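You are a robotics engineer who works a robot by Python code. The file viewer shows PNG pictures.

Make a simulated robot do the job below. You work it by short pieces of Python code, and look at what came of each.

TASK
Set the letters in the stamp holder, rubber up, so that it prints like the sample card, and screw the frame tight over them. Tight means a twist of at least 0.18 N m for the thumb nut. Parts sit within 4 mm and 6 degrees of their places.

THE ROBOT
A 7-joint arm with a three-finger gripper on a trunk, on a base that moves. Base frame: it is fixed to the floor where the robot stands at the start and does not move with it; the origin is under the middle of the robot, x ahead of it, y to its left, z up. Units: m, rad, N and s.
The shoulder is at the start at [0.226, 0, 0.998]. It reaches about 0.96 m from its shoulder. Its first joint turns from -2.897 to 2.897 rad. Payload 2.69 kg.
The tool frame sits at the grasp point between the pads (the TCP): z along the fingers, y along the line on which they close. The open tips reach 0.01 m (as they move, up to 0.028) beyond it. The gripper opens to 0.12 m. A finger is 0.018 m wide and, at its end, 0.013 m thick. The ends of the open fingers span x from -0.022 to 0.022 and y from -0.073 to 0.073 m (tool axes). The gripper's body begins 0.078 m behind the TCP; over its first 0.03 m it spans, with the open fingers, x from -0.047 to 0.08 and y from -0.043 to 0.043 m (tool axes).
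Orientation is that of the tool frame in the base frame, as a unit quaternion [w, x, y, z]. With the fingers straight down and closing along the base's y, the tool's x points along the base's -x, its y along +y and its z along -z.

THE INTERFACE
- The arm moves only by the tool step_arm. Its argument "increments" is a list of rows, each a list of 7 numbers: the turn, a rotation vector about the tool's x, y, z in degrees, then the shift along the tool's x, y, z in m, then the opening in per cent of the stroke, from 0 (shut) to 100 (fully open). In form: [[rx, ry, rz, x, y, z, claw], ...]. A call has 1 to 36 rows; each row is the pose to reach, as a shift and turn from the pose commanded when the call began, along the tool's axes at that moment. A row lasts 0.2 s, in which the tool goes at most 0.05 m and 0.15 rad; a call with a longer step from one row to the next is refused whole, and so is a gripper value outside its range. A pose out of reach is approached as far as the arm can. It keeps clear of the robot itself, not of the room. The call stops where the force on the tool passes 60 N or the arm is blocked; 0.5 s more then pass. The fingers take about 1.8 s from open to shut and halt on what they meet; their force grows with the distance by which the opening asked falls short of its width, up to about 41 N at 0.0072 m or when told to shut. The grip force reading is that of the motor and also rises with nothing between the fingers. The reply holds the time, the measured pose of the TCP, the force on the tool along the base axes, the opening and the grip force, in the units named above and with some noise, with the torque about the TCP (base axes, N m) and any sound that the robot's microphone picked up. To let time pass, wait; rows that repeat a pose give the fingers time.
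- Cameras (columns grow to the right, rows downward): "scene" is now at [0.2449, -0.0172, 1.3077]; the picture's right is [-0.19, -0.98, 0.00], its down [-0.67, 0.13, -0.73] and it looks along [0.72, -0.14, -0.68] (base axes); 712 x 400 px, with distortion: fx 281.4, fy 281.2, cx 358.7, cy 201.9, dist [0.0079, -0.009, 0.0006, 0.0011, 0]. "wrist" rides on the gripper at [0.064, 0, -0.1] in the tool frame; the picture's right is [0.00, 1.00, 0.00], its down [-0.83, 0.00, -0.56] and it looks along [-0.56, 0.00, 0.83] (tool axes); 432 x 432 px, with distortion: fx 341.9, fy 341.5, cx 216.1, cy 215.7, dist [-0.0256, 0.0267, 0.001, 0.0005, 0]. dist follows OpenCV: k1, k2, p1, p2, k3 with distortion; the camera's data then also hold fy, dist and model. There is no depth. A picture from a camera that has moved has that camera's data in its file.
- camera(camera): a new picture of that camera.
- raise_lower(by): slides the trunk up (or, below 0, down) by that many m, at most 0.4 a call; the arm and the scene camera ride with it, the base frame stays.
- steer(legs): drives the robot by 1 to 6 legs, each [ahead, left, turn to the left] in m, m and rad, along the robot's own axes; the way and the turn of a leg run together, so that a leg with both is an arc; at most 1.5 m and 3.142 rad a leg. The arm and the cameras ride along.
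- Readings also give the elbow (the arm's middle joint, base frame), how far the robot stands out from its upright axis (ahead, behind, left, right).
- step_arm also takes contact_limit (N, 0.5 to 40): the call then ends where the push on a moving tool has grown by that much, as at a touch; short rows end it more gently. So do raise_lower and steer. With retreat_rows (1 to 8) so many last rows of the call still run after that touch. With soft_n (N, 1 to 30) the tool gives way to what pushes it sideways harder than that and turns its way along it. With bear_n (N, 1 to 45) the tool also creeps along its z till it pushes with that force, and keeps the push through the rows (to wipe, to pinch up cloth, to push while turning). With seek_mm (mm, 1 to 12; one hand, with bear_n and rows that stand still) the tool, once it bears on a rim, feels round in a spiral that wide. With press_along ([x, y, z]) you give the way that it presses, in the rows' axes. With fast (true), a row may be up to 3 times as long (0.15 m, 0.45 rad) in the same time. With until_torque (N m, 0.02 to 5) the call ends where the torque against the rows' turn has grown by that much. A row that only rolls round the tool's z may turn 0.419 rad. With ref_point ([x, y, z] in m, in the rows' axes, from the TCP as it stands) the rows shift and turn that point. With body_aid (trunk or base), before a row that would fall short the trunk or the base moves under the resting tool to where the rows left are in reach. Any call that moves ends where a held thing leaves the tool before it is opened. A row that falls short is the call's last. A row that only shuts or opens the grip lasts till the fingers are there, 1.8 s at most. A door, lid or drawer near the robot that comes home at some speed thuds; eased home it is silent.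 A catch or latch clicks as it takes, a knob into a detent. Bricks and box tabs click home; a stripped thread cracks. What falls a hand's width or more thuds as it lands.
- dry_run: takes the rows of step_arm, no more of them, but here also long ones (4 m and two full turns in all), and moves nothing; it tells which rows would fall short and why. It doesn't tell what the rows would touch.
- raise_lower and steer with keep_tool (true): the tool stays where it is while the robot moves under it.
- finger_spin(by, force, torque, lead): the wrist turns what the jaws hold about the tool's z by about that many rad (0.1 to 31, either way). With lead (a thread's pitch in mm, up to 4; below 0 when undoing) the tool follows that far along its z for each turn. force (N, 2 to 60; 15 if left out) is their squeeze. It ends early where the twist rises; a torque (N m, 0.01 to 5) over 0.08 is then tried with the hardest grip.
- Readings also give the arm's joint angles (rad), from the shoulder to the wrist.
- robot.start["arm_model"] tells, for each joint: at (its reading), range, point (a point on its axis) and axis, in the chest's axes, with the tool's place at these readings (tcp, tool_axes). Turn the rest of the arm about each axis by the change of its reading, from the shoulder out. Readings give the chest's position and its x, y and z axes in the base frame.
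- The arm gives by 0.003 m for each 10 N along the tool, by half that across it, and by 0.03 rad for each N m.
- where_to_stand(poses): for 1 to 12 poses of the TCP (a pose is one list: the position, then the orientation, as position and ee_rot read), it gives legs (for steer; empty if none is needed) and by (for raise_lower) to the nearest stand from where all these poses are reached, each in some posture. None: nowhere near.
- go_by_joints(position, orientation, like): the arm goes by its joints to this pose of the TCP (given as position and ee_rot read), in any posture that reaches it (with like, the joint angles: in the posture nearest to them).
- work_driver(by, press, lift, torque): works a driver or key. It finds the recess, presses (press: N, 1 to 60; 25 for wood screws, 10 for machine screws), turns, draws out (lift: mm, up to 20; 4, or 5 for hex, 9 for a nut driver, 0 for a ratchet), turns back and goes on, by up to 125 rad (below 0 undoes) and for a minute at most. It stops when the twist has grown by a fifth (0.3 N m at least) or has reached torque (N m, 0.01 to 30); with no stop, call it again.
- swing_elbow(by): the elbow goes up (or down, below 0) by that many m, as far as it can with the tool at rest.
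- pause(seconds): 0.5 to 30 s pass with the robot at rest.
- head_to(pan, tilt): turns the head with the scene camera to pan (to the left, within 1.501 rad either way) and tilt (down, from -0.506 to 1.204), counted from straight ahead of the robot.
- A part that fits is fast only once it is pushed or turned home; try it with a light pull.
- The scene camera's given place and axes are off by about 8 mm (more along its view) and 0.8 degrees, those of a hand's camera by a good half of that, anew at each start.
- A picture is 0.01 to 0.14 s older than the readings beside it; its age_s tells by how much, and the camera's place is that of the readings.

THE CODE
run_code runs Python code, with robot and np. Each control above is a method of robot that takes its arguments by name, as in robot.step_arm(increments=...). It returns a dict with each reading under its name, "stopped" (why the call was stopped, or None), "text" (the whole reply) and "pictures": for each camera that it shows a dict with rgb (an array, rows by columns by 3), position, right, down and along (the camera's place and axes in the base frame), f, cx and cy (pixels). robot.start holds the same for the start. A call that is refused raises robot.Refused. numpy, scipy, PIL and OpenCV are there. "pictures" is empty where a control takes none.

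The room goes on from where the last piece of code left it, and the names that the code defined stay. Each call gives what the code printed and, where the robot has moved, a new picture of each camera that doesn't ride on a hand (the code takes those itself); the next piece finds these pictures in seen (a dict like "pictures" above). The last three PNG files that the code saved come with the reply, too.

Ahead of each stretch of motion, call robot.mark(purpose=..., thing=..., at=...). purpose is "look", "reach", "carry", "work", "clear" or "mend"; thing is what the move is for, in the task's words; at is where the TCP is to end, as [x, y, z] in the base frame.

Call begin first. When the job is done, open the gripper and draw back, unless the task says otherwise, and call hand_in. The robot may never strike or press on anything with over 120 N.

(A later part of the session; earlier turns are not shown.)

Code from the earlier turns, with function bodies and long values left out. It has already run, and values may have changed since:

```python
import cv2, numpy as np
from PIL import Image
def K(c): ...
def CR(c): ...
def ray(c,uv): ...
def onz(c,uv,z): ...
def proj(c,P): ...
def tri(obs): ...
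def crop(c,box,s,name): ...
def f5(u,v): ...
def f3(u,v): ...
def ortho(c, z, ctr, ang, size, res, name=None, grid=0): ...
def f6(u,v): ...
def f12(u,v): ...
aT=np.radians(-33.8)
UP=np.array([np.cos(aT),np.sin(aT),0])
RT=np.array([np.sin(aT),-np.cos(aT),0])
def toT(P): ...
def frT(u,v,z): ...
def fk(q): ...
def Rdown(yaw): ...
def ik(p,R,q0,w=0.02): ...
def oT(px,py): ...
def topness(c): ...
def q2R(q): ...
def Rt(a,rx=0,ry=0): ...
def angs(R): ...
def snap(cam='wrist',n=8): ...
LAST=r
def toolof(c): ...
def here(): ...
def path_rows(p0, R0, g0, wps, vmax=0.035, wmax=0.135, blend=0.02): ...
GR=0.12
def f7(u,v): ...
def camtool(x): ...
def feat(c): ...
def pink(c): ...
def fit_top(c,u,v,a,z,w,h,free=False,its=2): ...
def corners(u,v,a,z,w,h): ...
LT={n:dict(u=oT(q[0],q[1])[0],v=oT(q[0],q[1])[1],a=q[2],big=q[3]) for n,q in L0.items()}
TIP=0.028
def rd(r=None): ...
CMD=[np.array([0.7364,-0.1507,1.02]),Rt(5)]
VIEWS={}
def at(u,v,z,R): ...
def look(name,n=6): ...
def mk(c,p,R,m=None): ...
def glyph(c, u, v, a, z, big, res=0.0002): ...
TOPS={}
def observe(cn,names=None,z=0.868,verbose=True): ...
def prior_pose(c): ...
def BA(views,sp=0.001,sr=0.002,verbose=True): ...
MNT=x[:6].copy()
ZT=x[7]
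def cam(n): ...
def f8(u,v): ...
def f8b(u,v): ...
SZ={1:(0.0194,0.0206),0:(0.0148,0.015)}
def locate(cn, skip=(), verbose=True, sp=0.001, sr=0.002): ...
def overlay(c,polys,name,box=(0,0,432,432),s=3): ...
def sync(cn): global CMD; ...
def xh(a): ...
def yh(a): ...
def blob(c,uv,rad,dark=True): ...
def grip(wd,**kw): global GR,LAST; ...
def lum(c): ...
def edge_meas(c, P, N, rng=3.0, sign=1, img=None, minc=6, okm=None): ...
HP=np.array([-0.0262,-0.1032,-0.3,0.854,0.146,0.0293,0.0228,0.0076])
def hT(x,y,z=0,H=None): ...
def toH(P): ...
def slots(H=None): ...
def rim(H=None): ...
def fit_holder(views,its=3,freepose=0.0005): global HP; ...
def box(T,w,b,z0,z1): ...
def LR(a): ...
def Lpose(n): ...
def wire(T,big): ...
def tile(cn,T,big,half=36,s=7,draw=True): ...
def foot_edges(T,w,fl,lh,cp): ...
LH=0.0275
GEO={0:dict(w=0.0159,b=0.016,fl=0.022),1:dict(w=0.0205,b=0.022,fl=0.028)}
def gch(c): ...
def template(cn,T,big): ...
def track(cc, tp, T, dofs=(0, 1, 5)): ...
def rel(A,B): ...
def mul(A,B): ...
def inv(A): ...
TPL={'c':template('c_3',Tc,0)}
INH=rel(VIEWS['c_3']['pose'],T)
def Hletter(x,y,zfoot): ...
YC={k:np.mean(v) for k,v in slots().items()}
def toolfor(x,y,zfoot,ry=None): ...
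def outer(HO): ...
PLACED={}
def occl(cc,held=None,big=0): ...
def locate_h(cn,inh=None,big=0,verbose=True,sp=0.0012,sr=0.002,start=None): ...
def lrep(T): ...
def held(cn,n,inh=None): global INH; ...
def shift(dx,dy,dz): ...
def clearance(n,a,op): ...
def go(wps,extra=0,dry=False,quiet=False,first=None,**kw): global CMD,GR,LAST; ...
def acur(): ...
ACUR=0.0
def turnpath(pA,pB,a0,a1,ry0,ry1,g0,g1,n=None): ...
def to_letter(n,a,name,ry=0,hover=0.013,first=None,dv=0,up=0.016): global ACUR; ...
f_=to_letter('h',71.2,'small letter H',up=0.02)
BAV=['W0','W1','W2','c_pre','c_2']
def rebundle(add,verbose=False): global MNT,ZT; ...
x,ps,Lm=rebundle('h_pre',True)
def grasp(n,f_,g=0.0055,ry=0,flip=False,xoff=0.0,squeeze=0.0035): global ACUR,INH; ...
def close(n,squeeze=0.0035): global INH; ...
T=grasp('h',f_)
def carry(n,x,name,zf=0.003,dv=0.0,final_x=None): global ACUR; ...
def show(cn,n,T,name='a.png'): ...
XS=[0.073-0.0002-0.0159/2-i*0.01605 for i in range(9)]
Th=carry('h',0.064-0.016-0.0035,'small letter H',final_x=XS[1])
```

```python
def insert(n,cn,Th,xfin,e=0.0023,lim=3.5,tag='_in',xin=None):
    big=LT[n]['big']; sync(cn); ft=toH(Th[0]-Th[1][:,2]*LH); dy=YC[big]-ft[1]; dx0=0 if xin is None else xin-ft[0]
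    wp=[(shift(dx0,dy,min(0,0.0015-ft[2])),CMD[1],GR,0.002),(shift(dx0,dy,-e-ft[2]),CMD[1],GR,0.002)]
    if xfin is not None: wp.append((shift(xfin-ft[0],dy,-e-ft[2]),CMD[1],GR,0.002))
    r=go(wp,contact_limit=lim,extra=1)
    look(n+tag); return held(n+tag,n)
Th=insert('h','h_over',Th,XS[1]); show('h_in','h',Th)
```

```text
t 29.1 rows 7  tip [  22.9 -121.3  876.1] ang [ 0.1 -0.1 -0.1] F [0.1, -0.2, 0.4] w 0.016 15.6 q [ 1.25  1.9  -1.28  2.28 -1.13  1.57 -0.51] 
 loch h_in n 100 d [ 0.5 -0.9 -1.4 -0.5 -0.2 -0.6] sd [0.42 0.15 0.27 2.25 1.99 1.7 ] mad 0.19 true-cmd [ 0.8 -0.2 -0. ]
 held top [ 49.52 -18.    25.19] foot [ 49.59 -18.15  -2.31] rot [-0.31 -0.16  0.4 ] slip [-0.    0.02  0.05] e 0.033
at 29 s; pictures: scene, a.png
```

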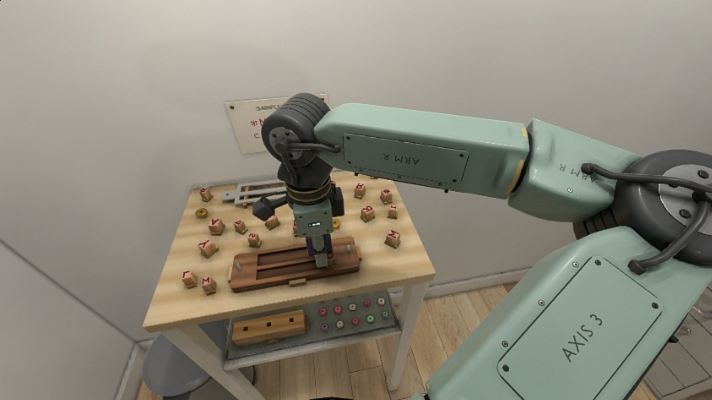

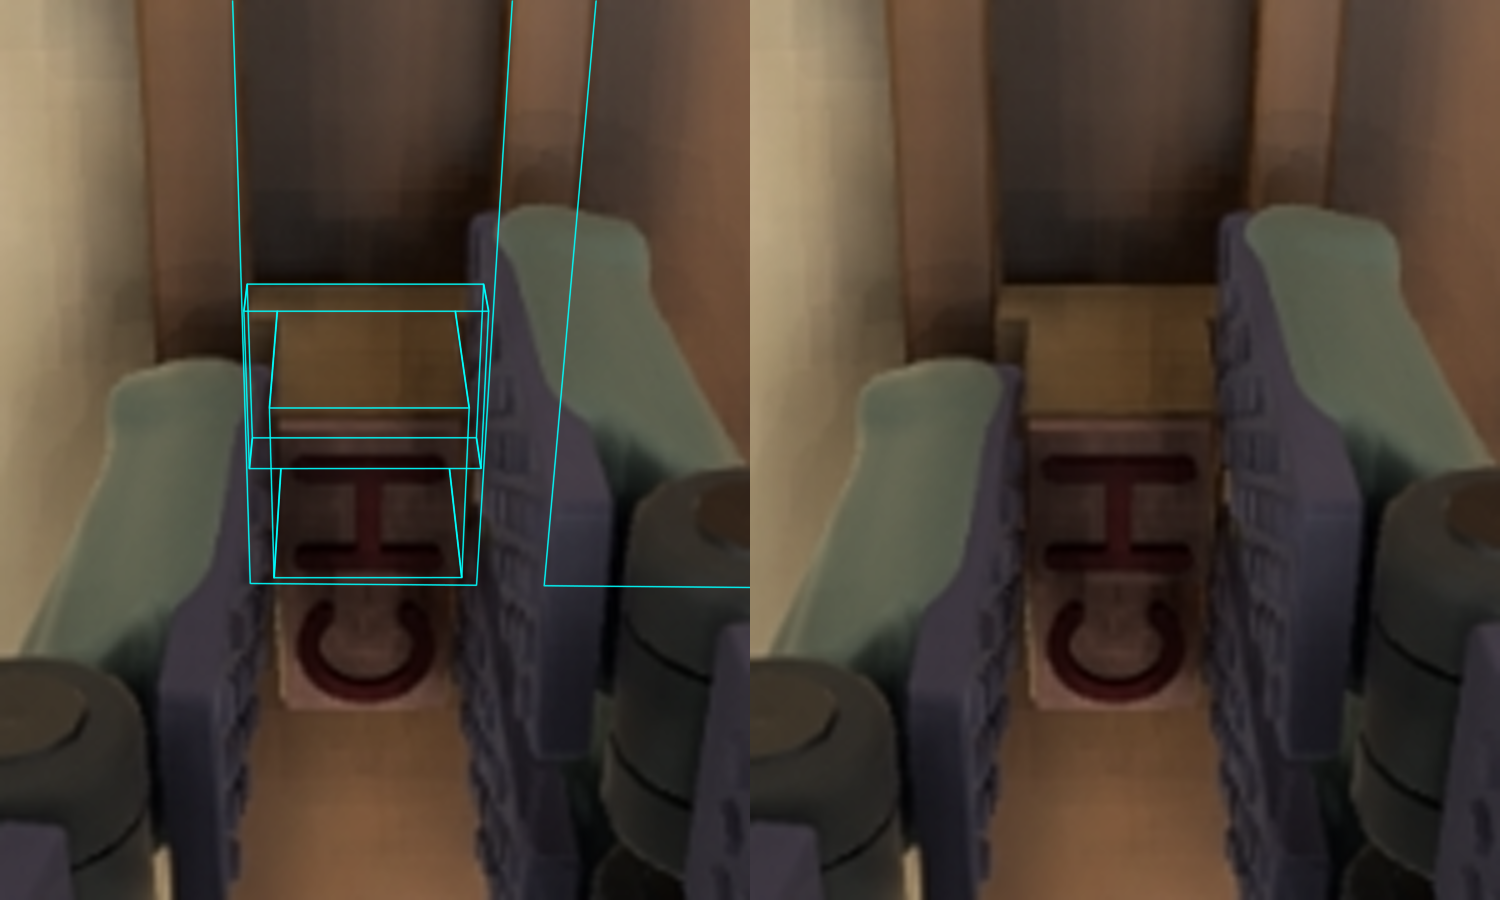

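```python
ZF=-0.007
def release(n,cn,Th,name,op=0.005):
    big=LT[n]['big']; sync(cn)
    robot.mark(purpose='clear',thing=name,at=list(CMD[0]+[0,0,0.012]))
    grip(GEO[big]['b']+op)
    c2=n+'_rel'; c=look(c2); gch(c); h=toH(Th[0]); T0=Hletter(h[0],h[1],ZF); PLACED[n]=T0
    locate_h(c2,verbose=False)
    T,y,e=track(cam(c2),TPL[n],T0); print(' settled',lrep(T),'d',(y[:3]*[1e3,1e3,57.3]).round(2),'e',round(e,3))
    PLACED[n]=T; sync(c2); return T
T=release('h','h_in',Th,'small letter H'); show('h_rel','h',T)
```

```text
grip t 29.7 None w 0.0204 f 0.1 F [0.3, -0.4, 0.0] [0.6564, -0.0515, 0.9041]
 settled top [ 49.27 -18.08  20.5 ] foot [ 49.27 -18.08  -7.  ] rot [0.   0.   0.48] d [-0.25 -0.08  0.48] e 0.018
at 30 s; pictures: scene, a.png
```

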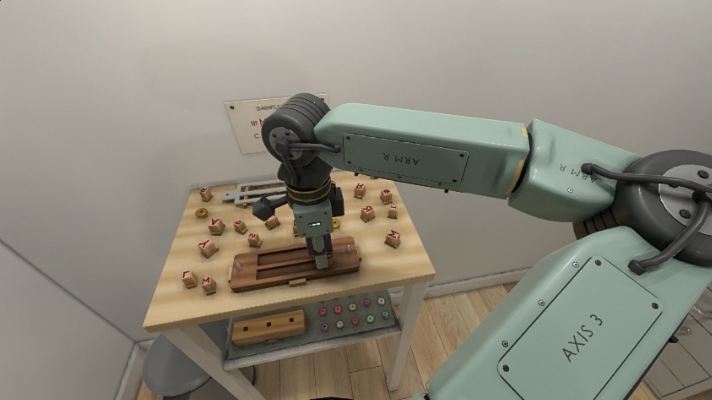

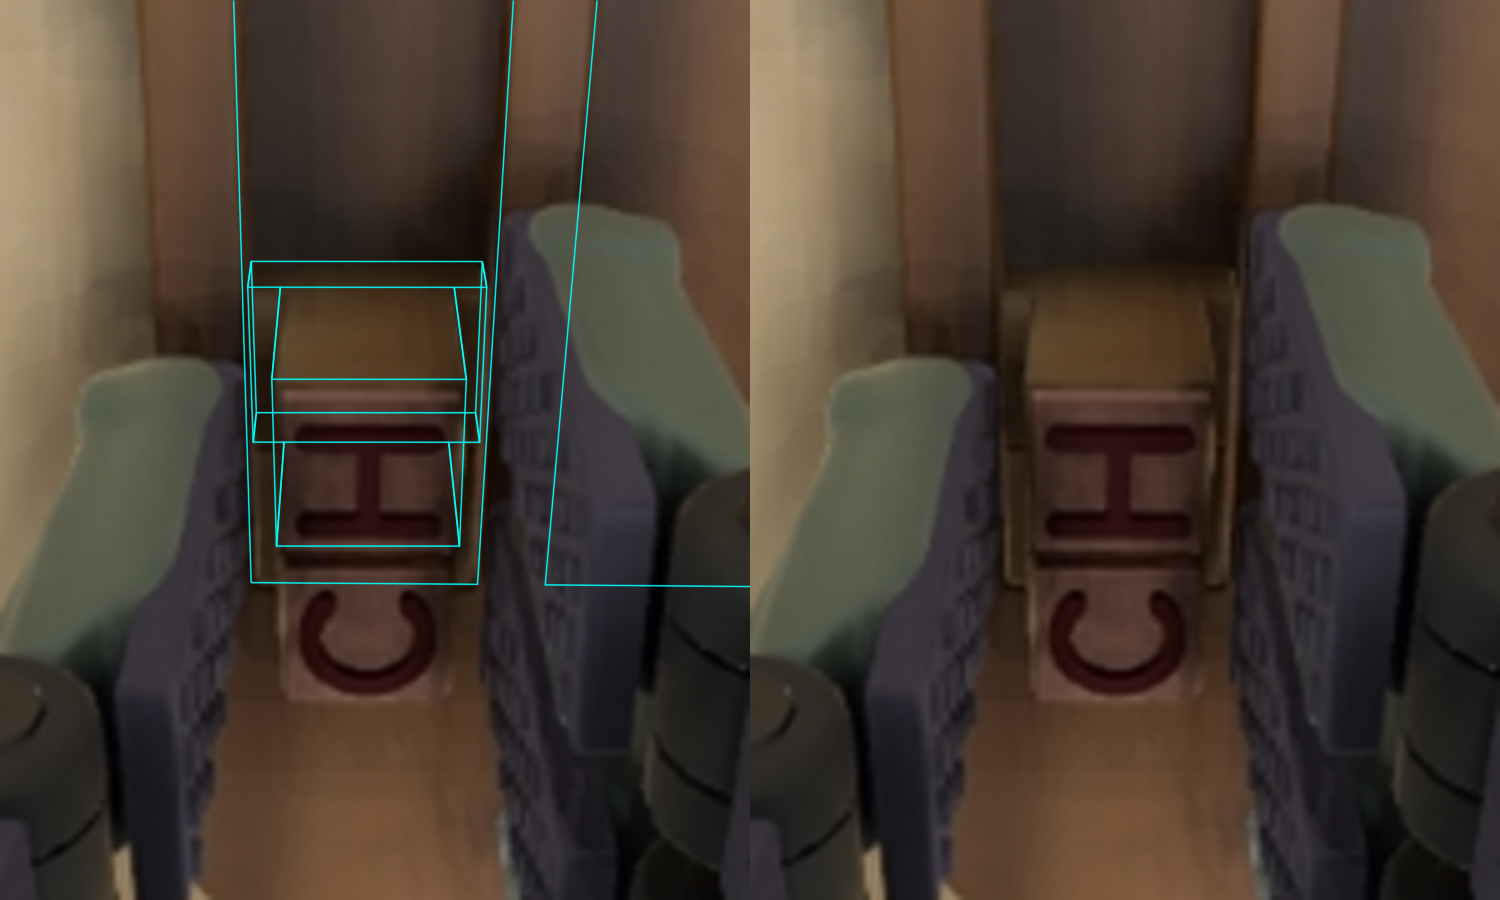

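```python
ZF=-0.0065; GEO[0]['w']=0.016; XS=[0.073-0.008-i*0.016 for i in range(9)]
Image.fromarray(np.hstack([ortho(cam('W0'),ZT,frT(LT['r']['u'],LT['r']['v'],0),aT+np.radians(a),(0.04,0.04),0.0001) for a in (135,145,155)])).save('a.png')
def test(n,a,ry):
    l=LT[n]; R=Rt(a,0,ry); pe=at(l['u'],l['v'],ZT-0.007,R); p0,R0=CMD
    wp=turnpath(p0+[0,0,0.02],pe+[0,0,0.03],ACUR,a,0,ry,GR,GR)+[(pe,R,GR)]
    rows=path_rows(p0,R0,GR,wp); print(n,a,ry,len(rows),robot.dry_run(increments=rows)['text'])
    C=np.array(LAST['chest axes']).T; q=np.array(LAST['joint angles'])
    for w in wp: q,e=ik(C.T@(w[0]-np.array(LAST['chest position'])),C.T@w[1],q)
    print(q.round(2),e)
for a,ry in [(145,-15),(155,-15),(-215,-15),(-205,-15)]: test('r',a,ry)
```

```text
r 145 -15 21 would fall short: row 20, 21 (row 20: joint 7 at its end (1 is at the shoulder); short by 0.013 m and 0.052 rad; another posture of the arm reaches the last pose; with body_aid the robot looks for a place from which the rows are in reach)
[ 0.36  1.65 -1.37  1.43 -1.57  1.52 -3.  ] 0.1419394708278103
r 155 -15 22 would fall short: row 20, 21, 22 (row 20: joint 7 at its end (1 is at the shoulder); short by 0.017 m and 0.122 rad; another posture of the arm reaches the last pose; with body_aid the robot looks for a place from which the rows are in reach)
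[ 0.39  1.67 -1.4   1.54 -1.57  1.47 -3.  ] 0.5449796302935388
r -215 -15 30 would fall short: row 25, 26, 27, 28, 29, 30 (row 25: joint 7 at its end (1 is at the shoulder); short by 0.002 m and 0.524 rad; another posture of the arm reaches the last pose; with body_aid the robot looks for a place from which the rows are in reach)
[ 0.27  2.16 -2.05  1.37 -0.83  1.04  3.  ] 0.011319942291411079
r -205 -15 29 would fall short: row 25, 26, 27, 28, 29 (row 25: joint 7 at its end (1 is at the shoulder); short by 0.001 m and 0.576 rad; another posture of the arm reaches the last pose; with body_aid the robot looks for a place from which the rows are in reach)
[ 0.36  1.87 -1.65  1.34 -1.21  1.31  2.96] 0.00032333110868477423
at 30 s; pictures: scene, a.png
```

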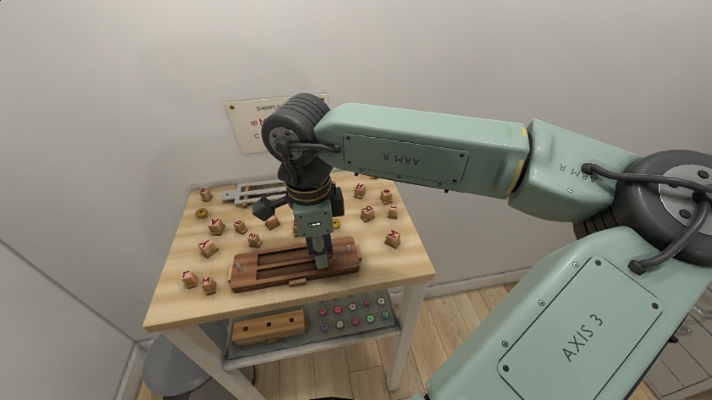

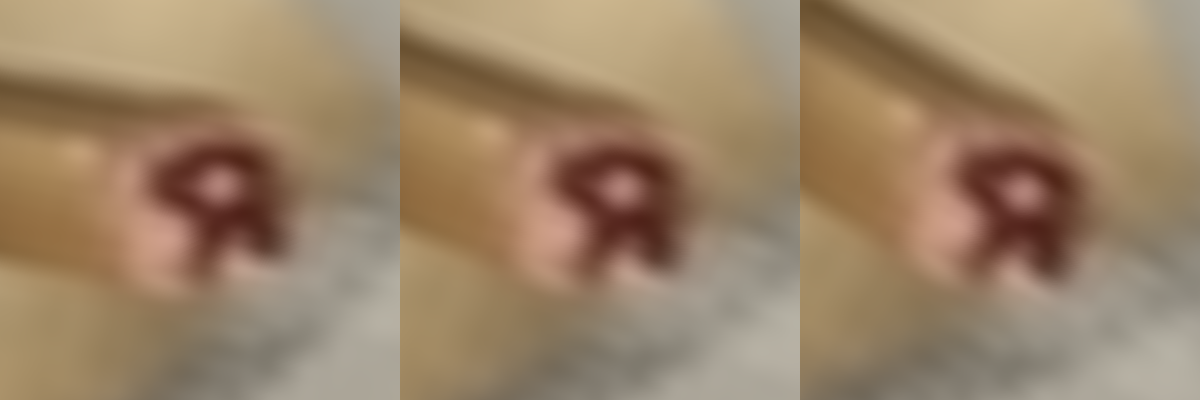

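```python
def grasp(n,f_,g=0.0055,ry=0,xoff=0.0):
    global INH,ACUR
    l=LT[n]; big=l['big']; sync(n+'_pre')
    a=ACUR+((f_['a']-ACUR+90)%180-90); assert abs(a-ACUR)<15,(a,ACUR)
    R=Rt(a,0,ry); uv=np.array([f_['u'],f_['v']])+(xoff+(g/2-0.0005)*np.tan(np.radians(ry)))*xh(a)
    pg=at(uv[0],uv[1],ZT-g,R); pm=pg.copy(); pm[2]=max(pg[2]+g+0.003+0.022*abs(np.sin(np.radians(ry))),(CMD[0][2]+pg[2])/2)
    r=go([(pm,R,GR,0.008),(pg,R,GR,0.006)],extra=1,contact_limit=8); ACUR=a
    assert not r['stopped']
    l.update(u=f_['u'],v=f_['v'],a=f_['a'])
    cn=n+'_at'; look(cn); locate(cn)
    f2=fit_top(cam(cn),l['u'],l['v'],l['a'],ZT,*SZ[big],free=True); f1=fit_top(cam(cn),l['u'],l['v'],l['a'],ZT,*SZ[big])
    T=(frT(f1['u'],f1['v'],ZT),LR(f1['a'])); I=rel(VIEWS[cn]['pose'],T)
    print(' at: in tool',(I[0]*1000).round(2),'depth',round((ZT-(VIEWS[cn]['pose'][0]+TIP*R[:,2])[2])*1000,2),'yaw',round((f1['a']-angs(VIEWS[cn]['pose'][1])[0]+90)%180-90,2),'wh %.2f %.2f'%(f2['w'],f2['h']))
    TPL[n]=template(cn,T,big); INH=I; sync(cn)
    return T
test('r',-35,15)
f_=to_letter('r',-35,'small letter R',ry=15,dv=-0.004,up=0.012)
```

```text
r -35 15 13 every row is in reach
[ 0.35  1.7  -1.42  1.38 -1.49  1.48  0.07] 2.9129811539221625e-05
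t 32.9 rows 14  tip [-235.2  136.4  884.2] ang [-35.4   0.2  15.2] F [-0.2, -0.2, -0.5] w 0.0245 0.0 q [ 0.36  1.87 -1.56  1.36 -1.29  1.38  0.04] 
 loc r_pre ['Y', 'r'] d [-1.9 -0.8 -0.7  0.2 -0.2  1.1] res [ 0.2  0.1 -0.3 -0.2] true-cmd [-1.1  0.2  0.1]
 letter r d 0.1 0.1 a 148.2 wh 15.03 15.00 rms 0.05 vis 1.00
at 33 s; pictures: scene, a.png
```

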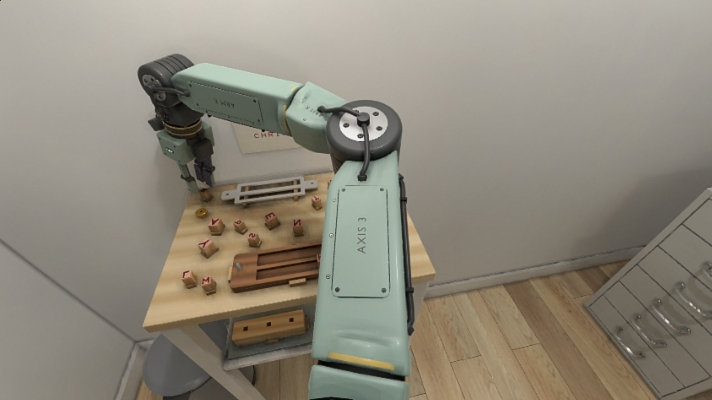

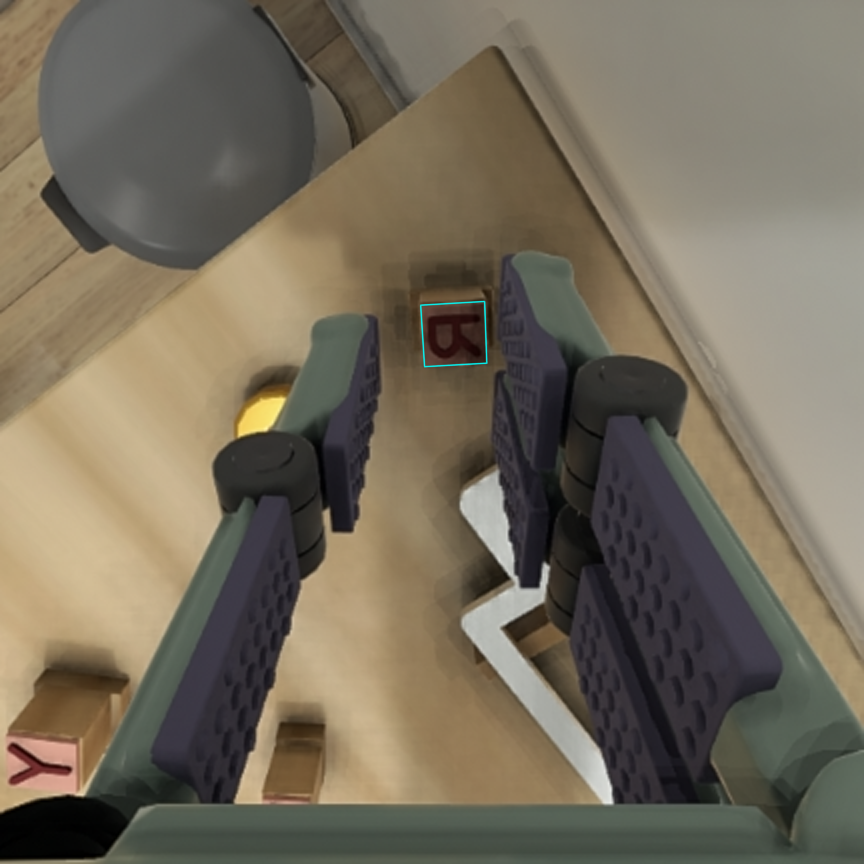

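```python
T=grasp('r',f_,g=0.0072,ry=15)
close('r')
def carry(n,x,name,zf=0.003,dv=0.0,final_x=None,a_end=0):
    global ACUR
    big=LT[n]['big']; p0,R0=CMD; ry0=angs(R0)[2]
    pe,Re=toolfor(x,YC[big],zf); ae=angs(Re); a1=a_end+((ae[0]-a_end+180)%360-180); assert abs(a1-a_end)<8
    Re=Rt(a1,0,ae[2]); pe=Hletter(x,YC[big],zf)[0]-Re@INH[0]
    zc=0.883-(ZT-LH)   # lift that takes the foot over studs and set letters
    pA=p0+[0,0,0.031]+dv*UP; pB=pe.copy(); pB[2]=p0[2]+zc
    pA2=pA+(pB-pA)*0.08; pA2[2]=p0[2]+zc-0.004
    tp=turnpath(pA2,pB,ACUR,a1,ry0,ae[2],GR,GR)
    wp=[(pA,R0,GR,0.02),(pA2,R0,GR,0.02)]+tp+[(pe+[0,0,0.008],Re,GR,0.014),(pe,Re,GR,0.007)]
    assert go(wp,dry=True,extra=1)
    robot.mark(purpose='carry',thing=name,at=list(pe-[0,0,zf+0.002]+((final_x-x)*RT if final_x is not None else 0)))
    r=go(wp,extra=1); ACUR=a1
    cn=n+'_over'; look(cn); return held(cn,n)
show('r_sh','r',mul(VIEWS['r_sh']['pose'],INH),'b.png')
```

```text
t 34.6 rows 7  tip [-235.9  142.6  858.6] ang [-31.7   0.1  15.2] F [0.0, 0.1, 0.1] w 0.0247 0.1 q [ 0.36  1.82 -1.58  1.35 -1.31  1.35 -0.03] 
 loc r_at ['r'] d [-0.7 -0.5 -0.1  0.1  0.   0. ] res [-0.1 -0. ] true-cmd [0.2 0.8 0.8]
 at: in tool [ 0.55 -0.65 21.51] depth 6.44 yaw -0.25 wh 15.13 15.47
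grip t 35.6 None w 0.016 f 15.7 F [-0.2, 0.2, -0.3] [1.0132, 0.0136, 0.8855]
 shut slip [-0.03 -0.46  0.3 ] e 0.029 in tool [ 0.52 -0.19 21.5 ]
at 36 s; pictures: scene, b.png
```

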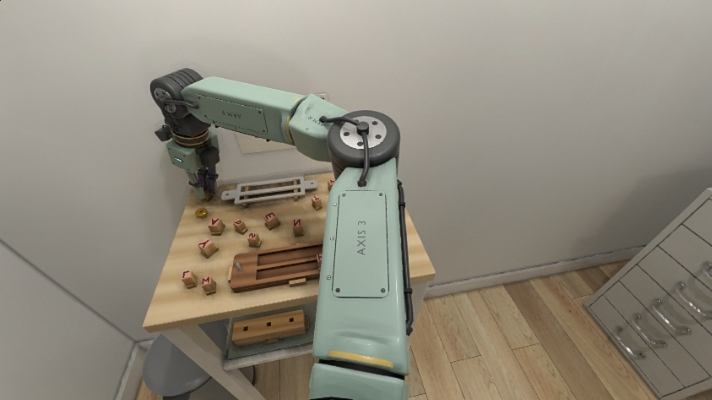

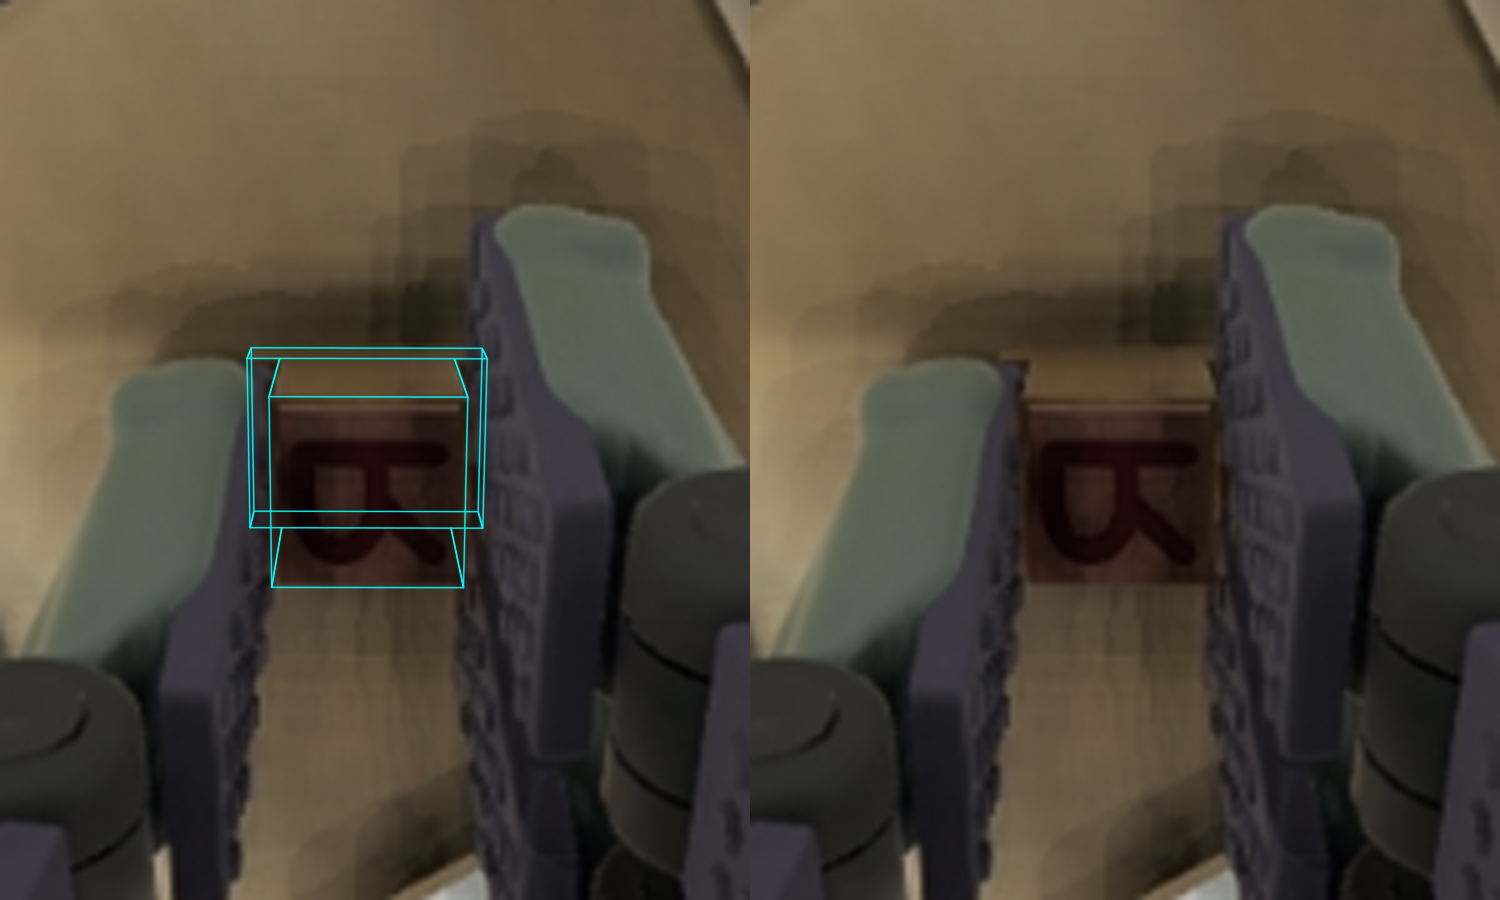

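```python
Th=carry('r',XS[2]-0.0035,'small letter R',dv=-0.006,final_x=XS[2],a_end=-180); show('r_over','r',Th)
```

```text
t 41.1 rows 27  tip [   5.3 -120.7  880.5] ang [179.8  -0.3  15.6] F [0.1, 0.7, 0.2] w 0.016 15.5 q [ 1.01  2.   -1.34  2.25 -1.17  1.72  2.83] 
 loch r_over n 137 d [ 0.3  0.2 -1.6 -0.6  5.1  0.5] sd [0.27 0.15 0.26 2.39 3.33 0.93] mad 0.13 true-cmd [1.5 0.9 0.4]
 held top [ 30.92 -17.23  30.92] foot [ 30.96 -17.47   3.42] rot [-0.51 -0.08  0.53] slip [-0.07 -0.01  0.38] e 0.023
at 41 s; pictures: scene, a.png
```

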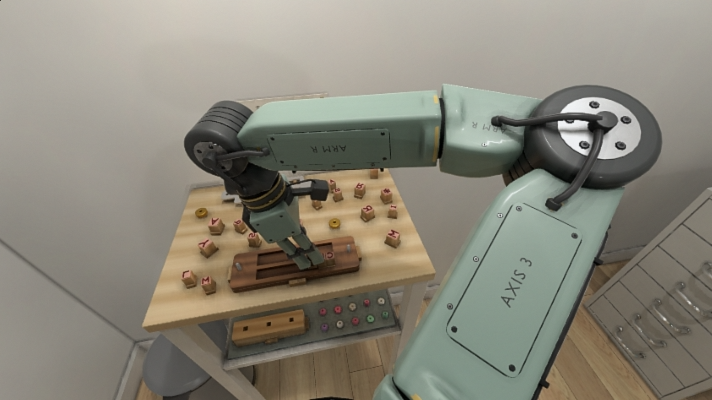

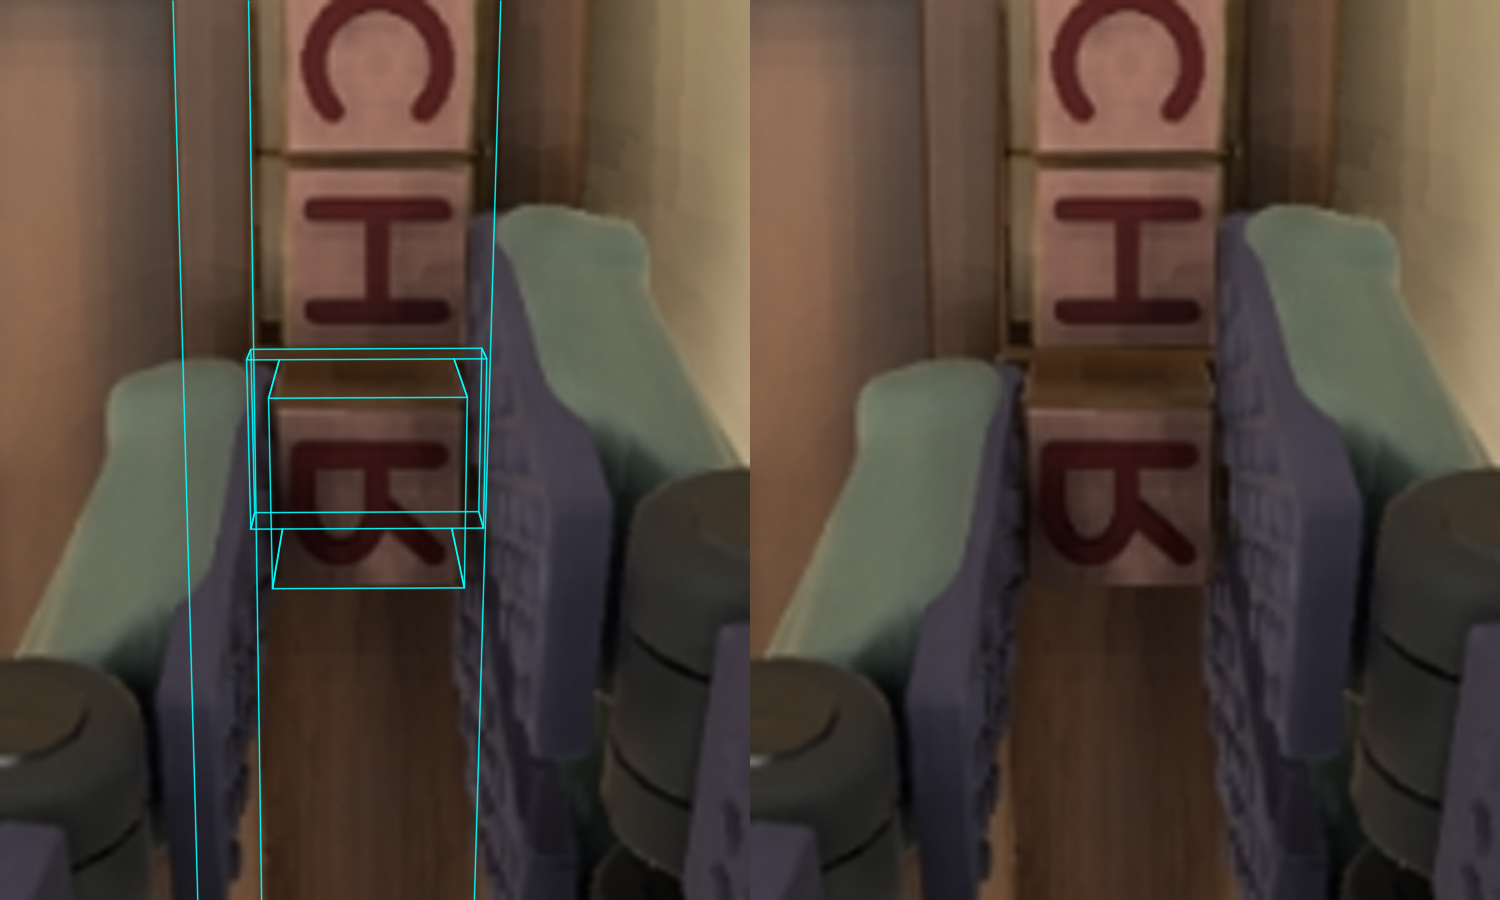

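```python
def finish(n,Th,xfin,name,e=0.0023,op=0.005,**kw):
    Th=insert(n,n+'_over',Th,xfin,e=e,**kw); ft=toH(Th[0]-Th[1][:,2]*LH)
    if ft[2]<-0.0012 and abs(ft[1]-YC[LT[n]['big']])<0.0009:
        T=release(n,n+'_in',Th,name,op); show(n+'_rel',n,T,'b.png'); return True,T
    show(n+'_in',n,Th,'b.png'); print('NOT IN'); return False,Th
ok,Th=finish('r',Th,XS[2]-0.0004,'small letter R',e=0.003)
```

```text
t 42.7 rows 7  tip [   6.7 -121.9  873.1] ang [179.8  -0.2  15.6] F [0.8, 0.2, 0.0] w 0.016 15.7 q [ 1.01  2.   -1.35  2.26 -1.19  1.71  2.83] 
 loch r_in n 140 d [ 0.7  1.  -0.7 -0.5  6.4  0.8] sd [0.24 0.13 0.24 2.17 2.99 0.89] mad 0.16 true-cmd [ 0.1 -0.2  0.4]
 held top [ 32.67 -17.95  24.87] foot [ 32.69 -18.15  -2.63] rot [-0.41 -0.05  0.58] slip [ 0.  0. -0.] e 0.023
grip t 43.3 None w 0.0203 f 0.1 F [-0.7, 0.6, -0.2] [0.6692, -0.0316, 0.9001]
 settled top [ 32.92 -17.54  21.  ] foot [ 32.92 -17.54  -6.5 ] rot [0.   0.   0.92] d [0.25 0.41 0.92] e 0.019
at 43 s; pictures: scene, b.png
```

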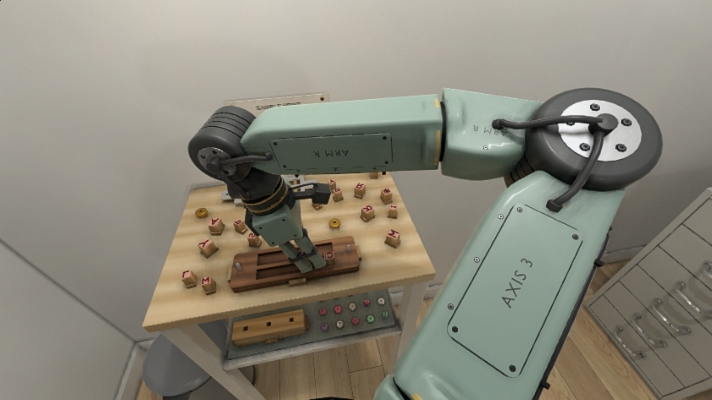

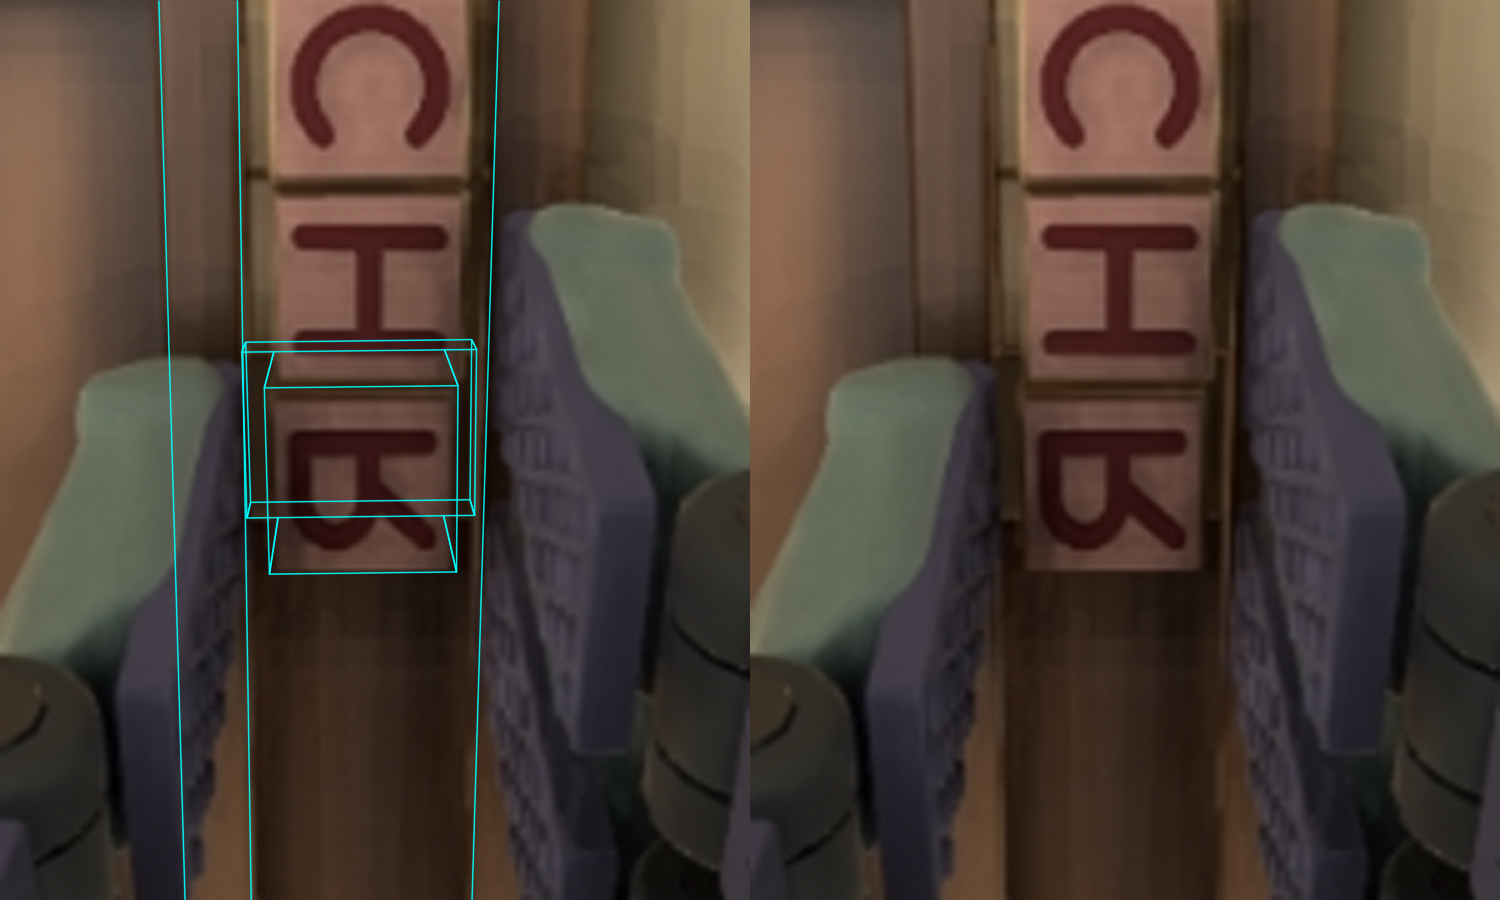

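```python
def pick(n,a,name,g=0.0055,ry=0,**kw):
    f_=to_letter(n,a,name,ry=ry,**kw); l=LT[n]; big=l['big']
    good=f_ is not None and f_['vis']>0.9 and f_['rms']<0.16 and np.hypot(f_['u']-l['u'],f_['v']-l['v'])<0.003 and abs(f_['w']-SZ[big][0]*1e3)<1.2 and abs(f_['h']-SZ[big][1]*1e3)<1.2
    if not good: print('letter not as mapped'); return False
    grasp(n,f_,g=g,ry=ry); close(n); return abs(LAST['gripper_width']-GEO[big]['b'])<0.001
LT['i']['a']=-112.2
if pick('i',-112.2,'small letter I',up=0.016):
    Th=carry('i',XS[3]-0.0035,'small letter I',final_x=XS[3]); show('i_over','i',Th,'b.png')
```

```text
t 46.2 rows 13  tip [193.7 -12.  879.2] ang [-112.4   -0.1    0.4] F [-0.1, 0.6, -1.0] w 0.0241 0.1 q [ 1.31  1.78 -1.36  1.8  -1.33  1.72  0.91] 
 loc i_pre ['M', 'R1', 'i'] d [ 0.8  0.5 -0.4 -0.3 -0.4  0.4] res [ 0.1 -0.3 -0.2  0.1  0.1 -0. ] true-cmd [0.3 0.4 0.9]
 letter i d -0.1 -0.0 a -112.9 wh 15.22 14.89 rms 0.05 vis 1.00
t 47.5 rows 5  tip [195.3 -13.2 860.2] ang [-113.    -0.2   -0. ] F [-0.2, 0.8, 0.2] w 0.0241 0.1 q [ 1.31  1.76 -1.39  1.82 -1.35  1.7   0.92] 
 loc i_at ['M', 'R1', 'i'] d [-0.7  1.4 -0.8 -0.4 -0.6  0. ] res [ 0.  -0.4 -0.2  0.   0.   0.1] true-cmd [ 0.3 -0.2  0.7]
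 at: in tool [ 0.09 -0.41 23.16] depth 4.84 yaw 0.28 wh 15.76 15.14
grip t 48.4 None w 0.0162 f 16.2 F [-0.2, 0.3, -0.7] [0.6505, -0.2549, 0.8883]
 shut slip [-0.02  0.31 -0.25] e 0.021 in tool [ 0.11 -0.11 23.16]
t 52.9 rows 22  tip [ -13.3 -122.7  880.9] ang [-0.2  0.1  0. ] F [0.2, 0.0, 0.2] w 0.0162 15.7 q [ 1.11  1.8  -1.22  2.27 -1.17  1.68 -0.36] 
 loch i_over n 108 d [ 0.1 -0.2 -0.6 -0.5 -0.2 -2.5] sd [0.52 0.16 0.29 2.24 1.93 2.07] mad 0.24 true-cmd [-0.1 -0.8  0.5]
 held top [ 13.42 -18.88  31.04] foot [ 13.44 -19.06   3.54] rot [-0.37 -0.03 -0.27] slip [ 0.04  0.02 -0.26] e 0.023
at 53 s; pictures: scene, a.png, b.png
```

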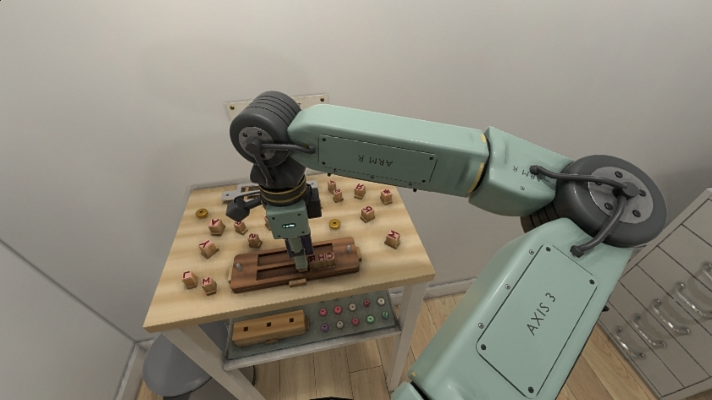

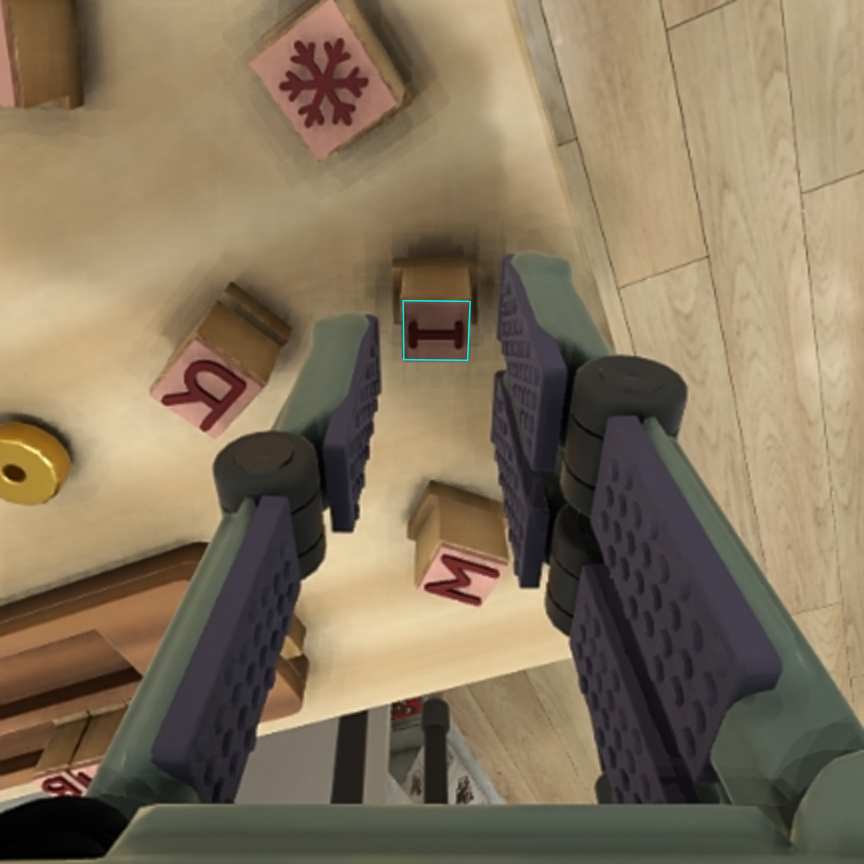

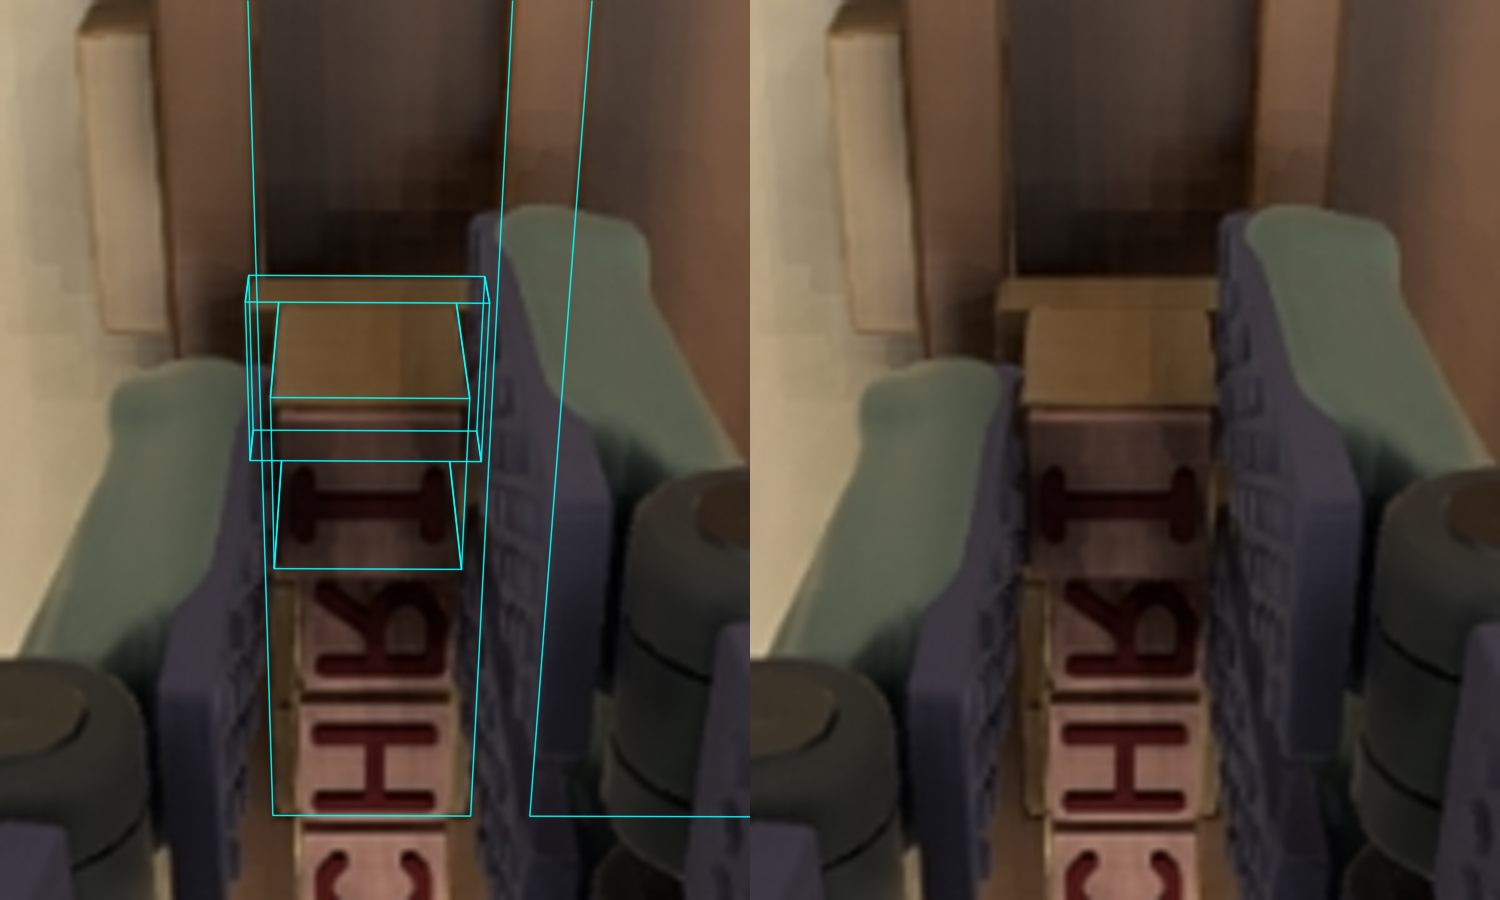

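```python
ok,Th=finish('i',Th,XS[3]-0.0005,'small letter I',e=0.0024)
l=LT['s1']; o=ortho(cam('c_pre'),ZT+0.001,frT(l['u'],l['v'],0),aT+np.radians(l['a']),(0.02,0.02),0.00005)
l=LT['F2']; o2_=ortho(cam('i_pre'),ZT+0.001,frT(l['u'],l['v'],0),aT+np.radians(l['a']),(0.024,0.024),0.00006)
Image.fromarray(np.hstack([o,o[::-1,::-1],o2_[:400,:400],o2_[::-1,::-1][:400,:400]])).save('a.png')
```

```text
t 54.4 rows 7 STOP stopped in row 5: the force on the tool changed by as much as was aske tip [ -13.  -121.7  878.3] ang [-0.2 -0.1  0. ] F [-0.2, -0.2, 3.1] w 0.0162 15.7 q [ 1.11  1.79 -1.23  2.28 -1.18  1.67 -0.36] 
 loch i_in n 106 d [ 0.3 -0.7 -1.1 -0.8 -0.3 -2.1] sd [0.55 0.18 0.3  2.74 1.99 2.32] mad 0.21 true-cmd [ 0.3 -0.7 -1.1]
 held top [ 13.79 -18.91  27.41] foot [ 13.8  -19.01  -0.09] rot [-0.22 -0.02 -0.39] slip [ 0.02  0.02 -0.09] e 0.025
NOT IN
at 54 s; pictures: scene, b.png, a.png
```

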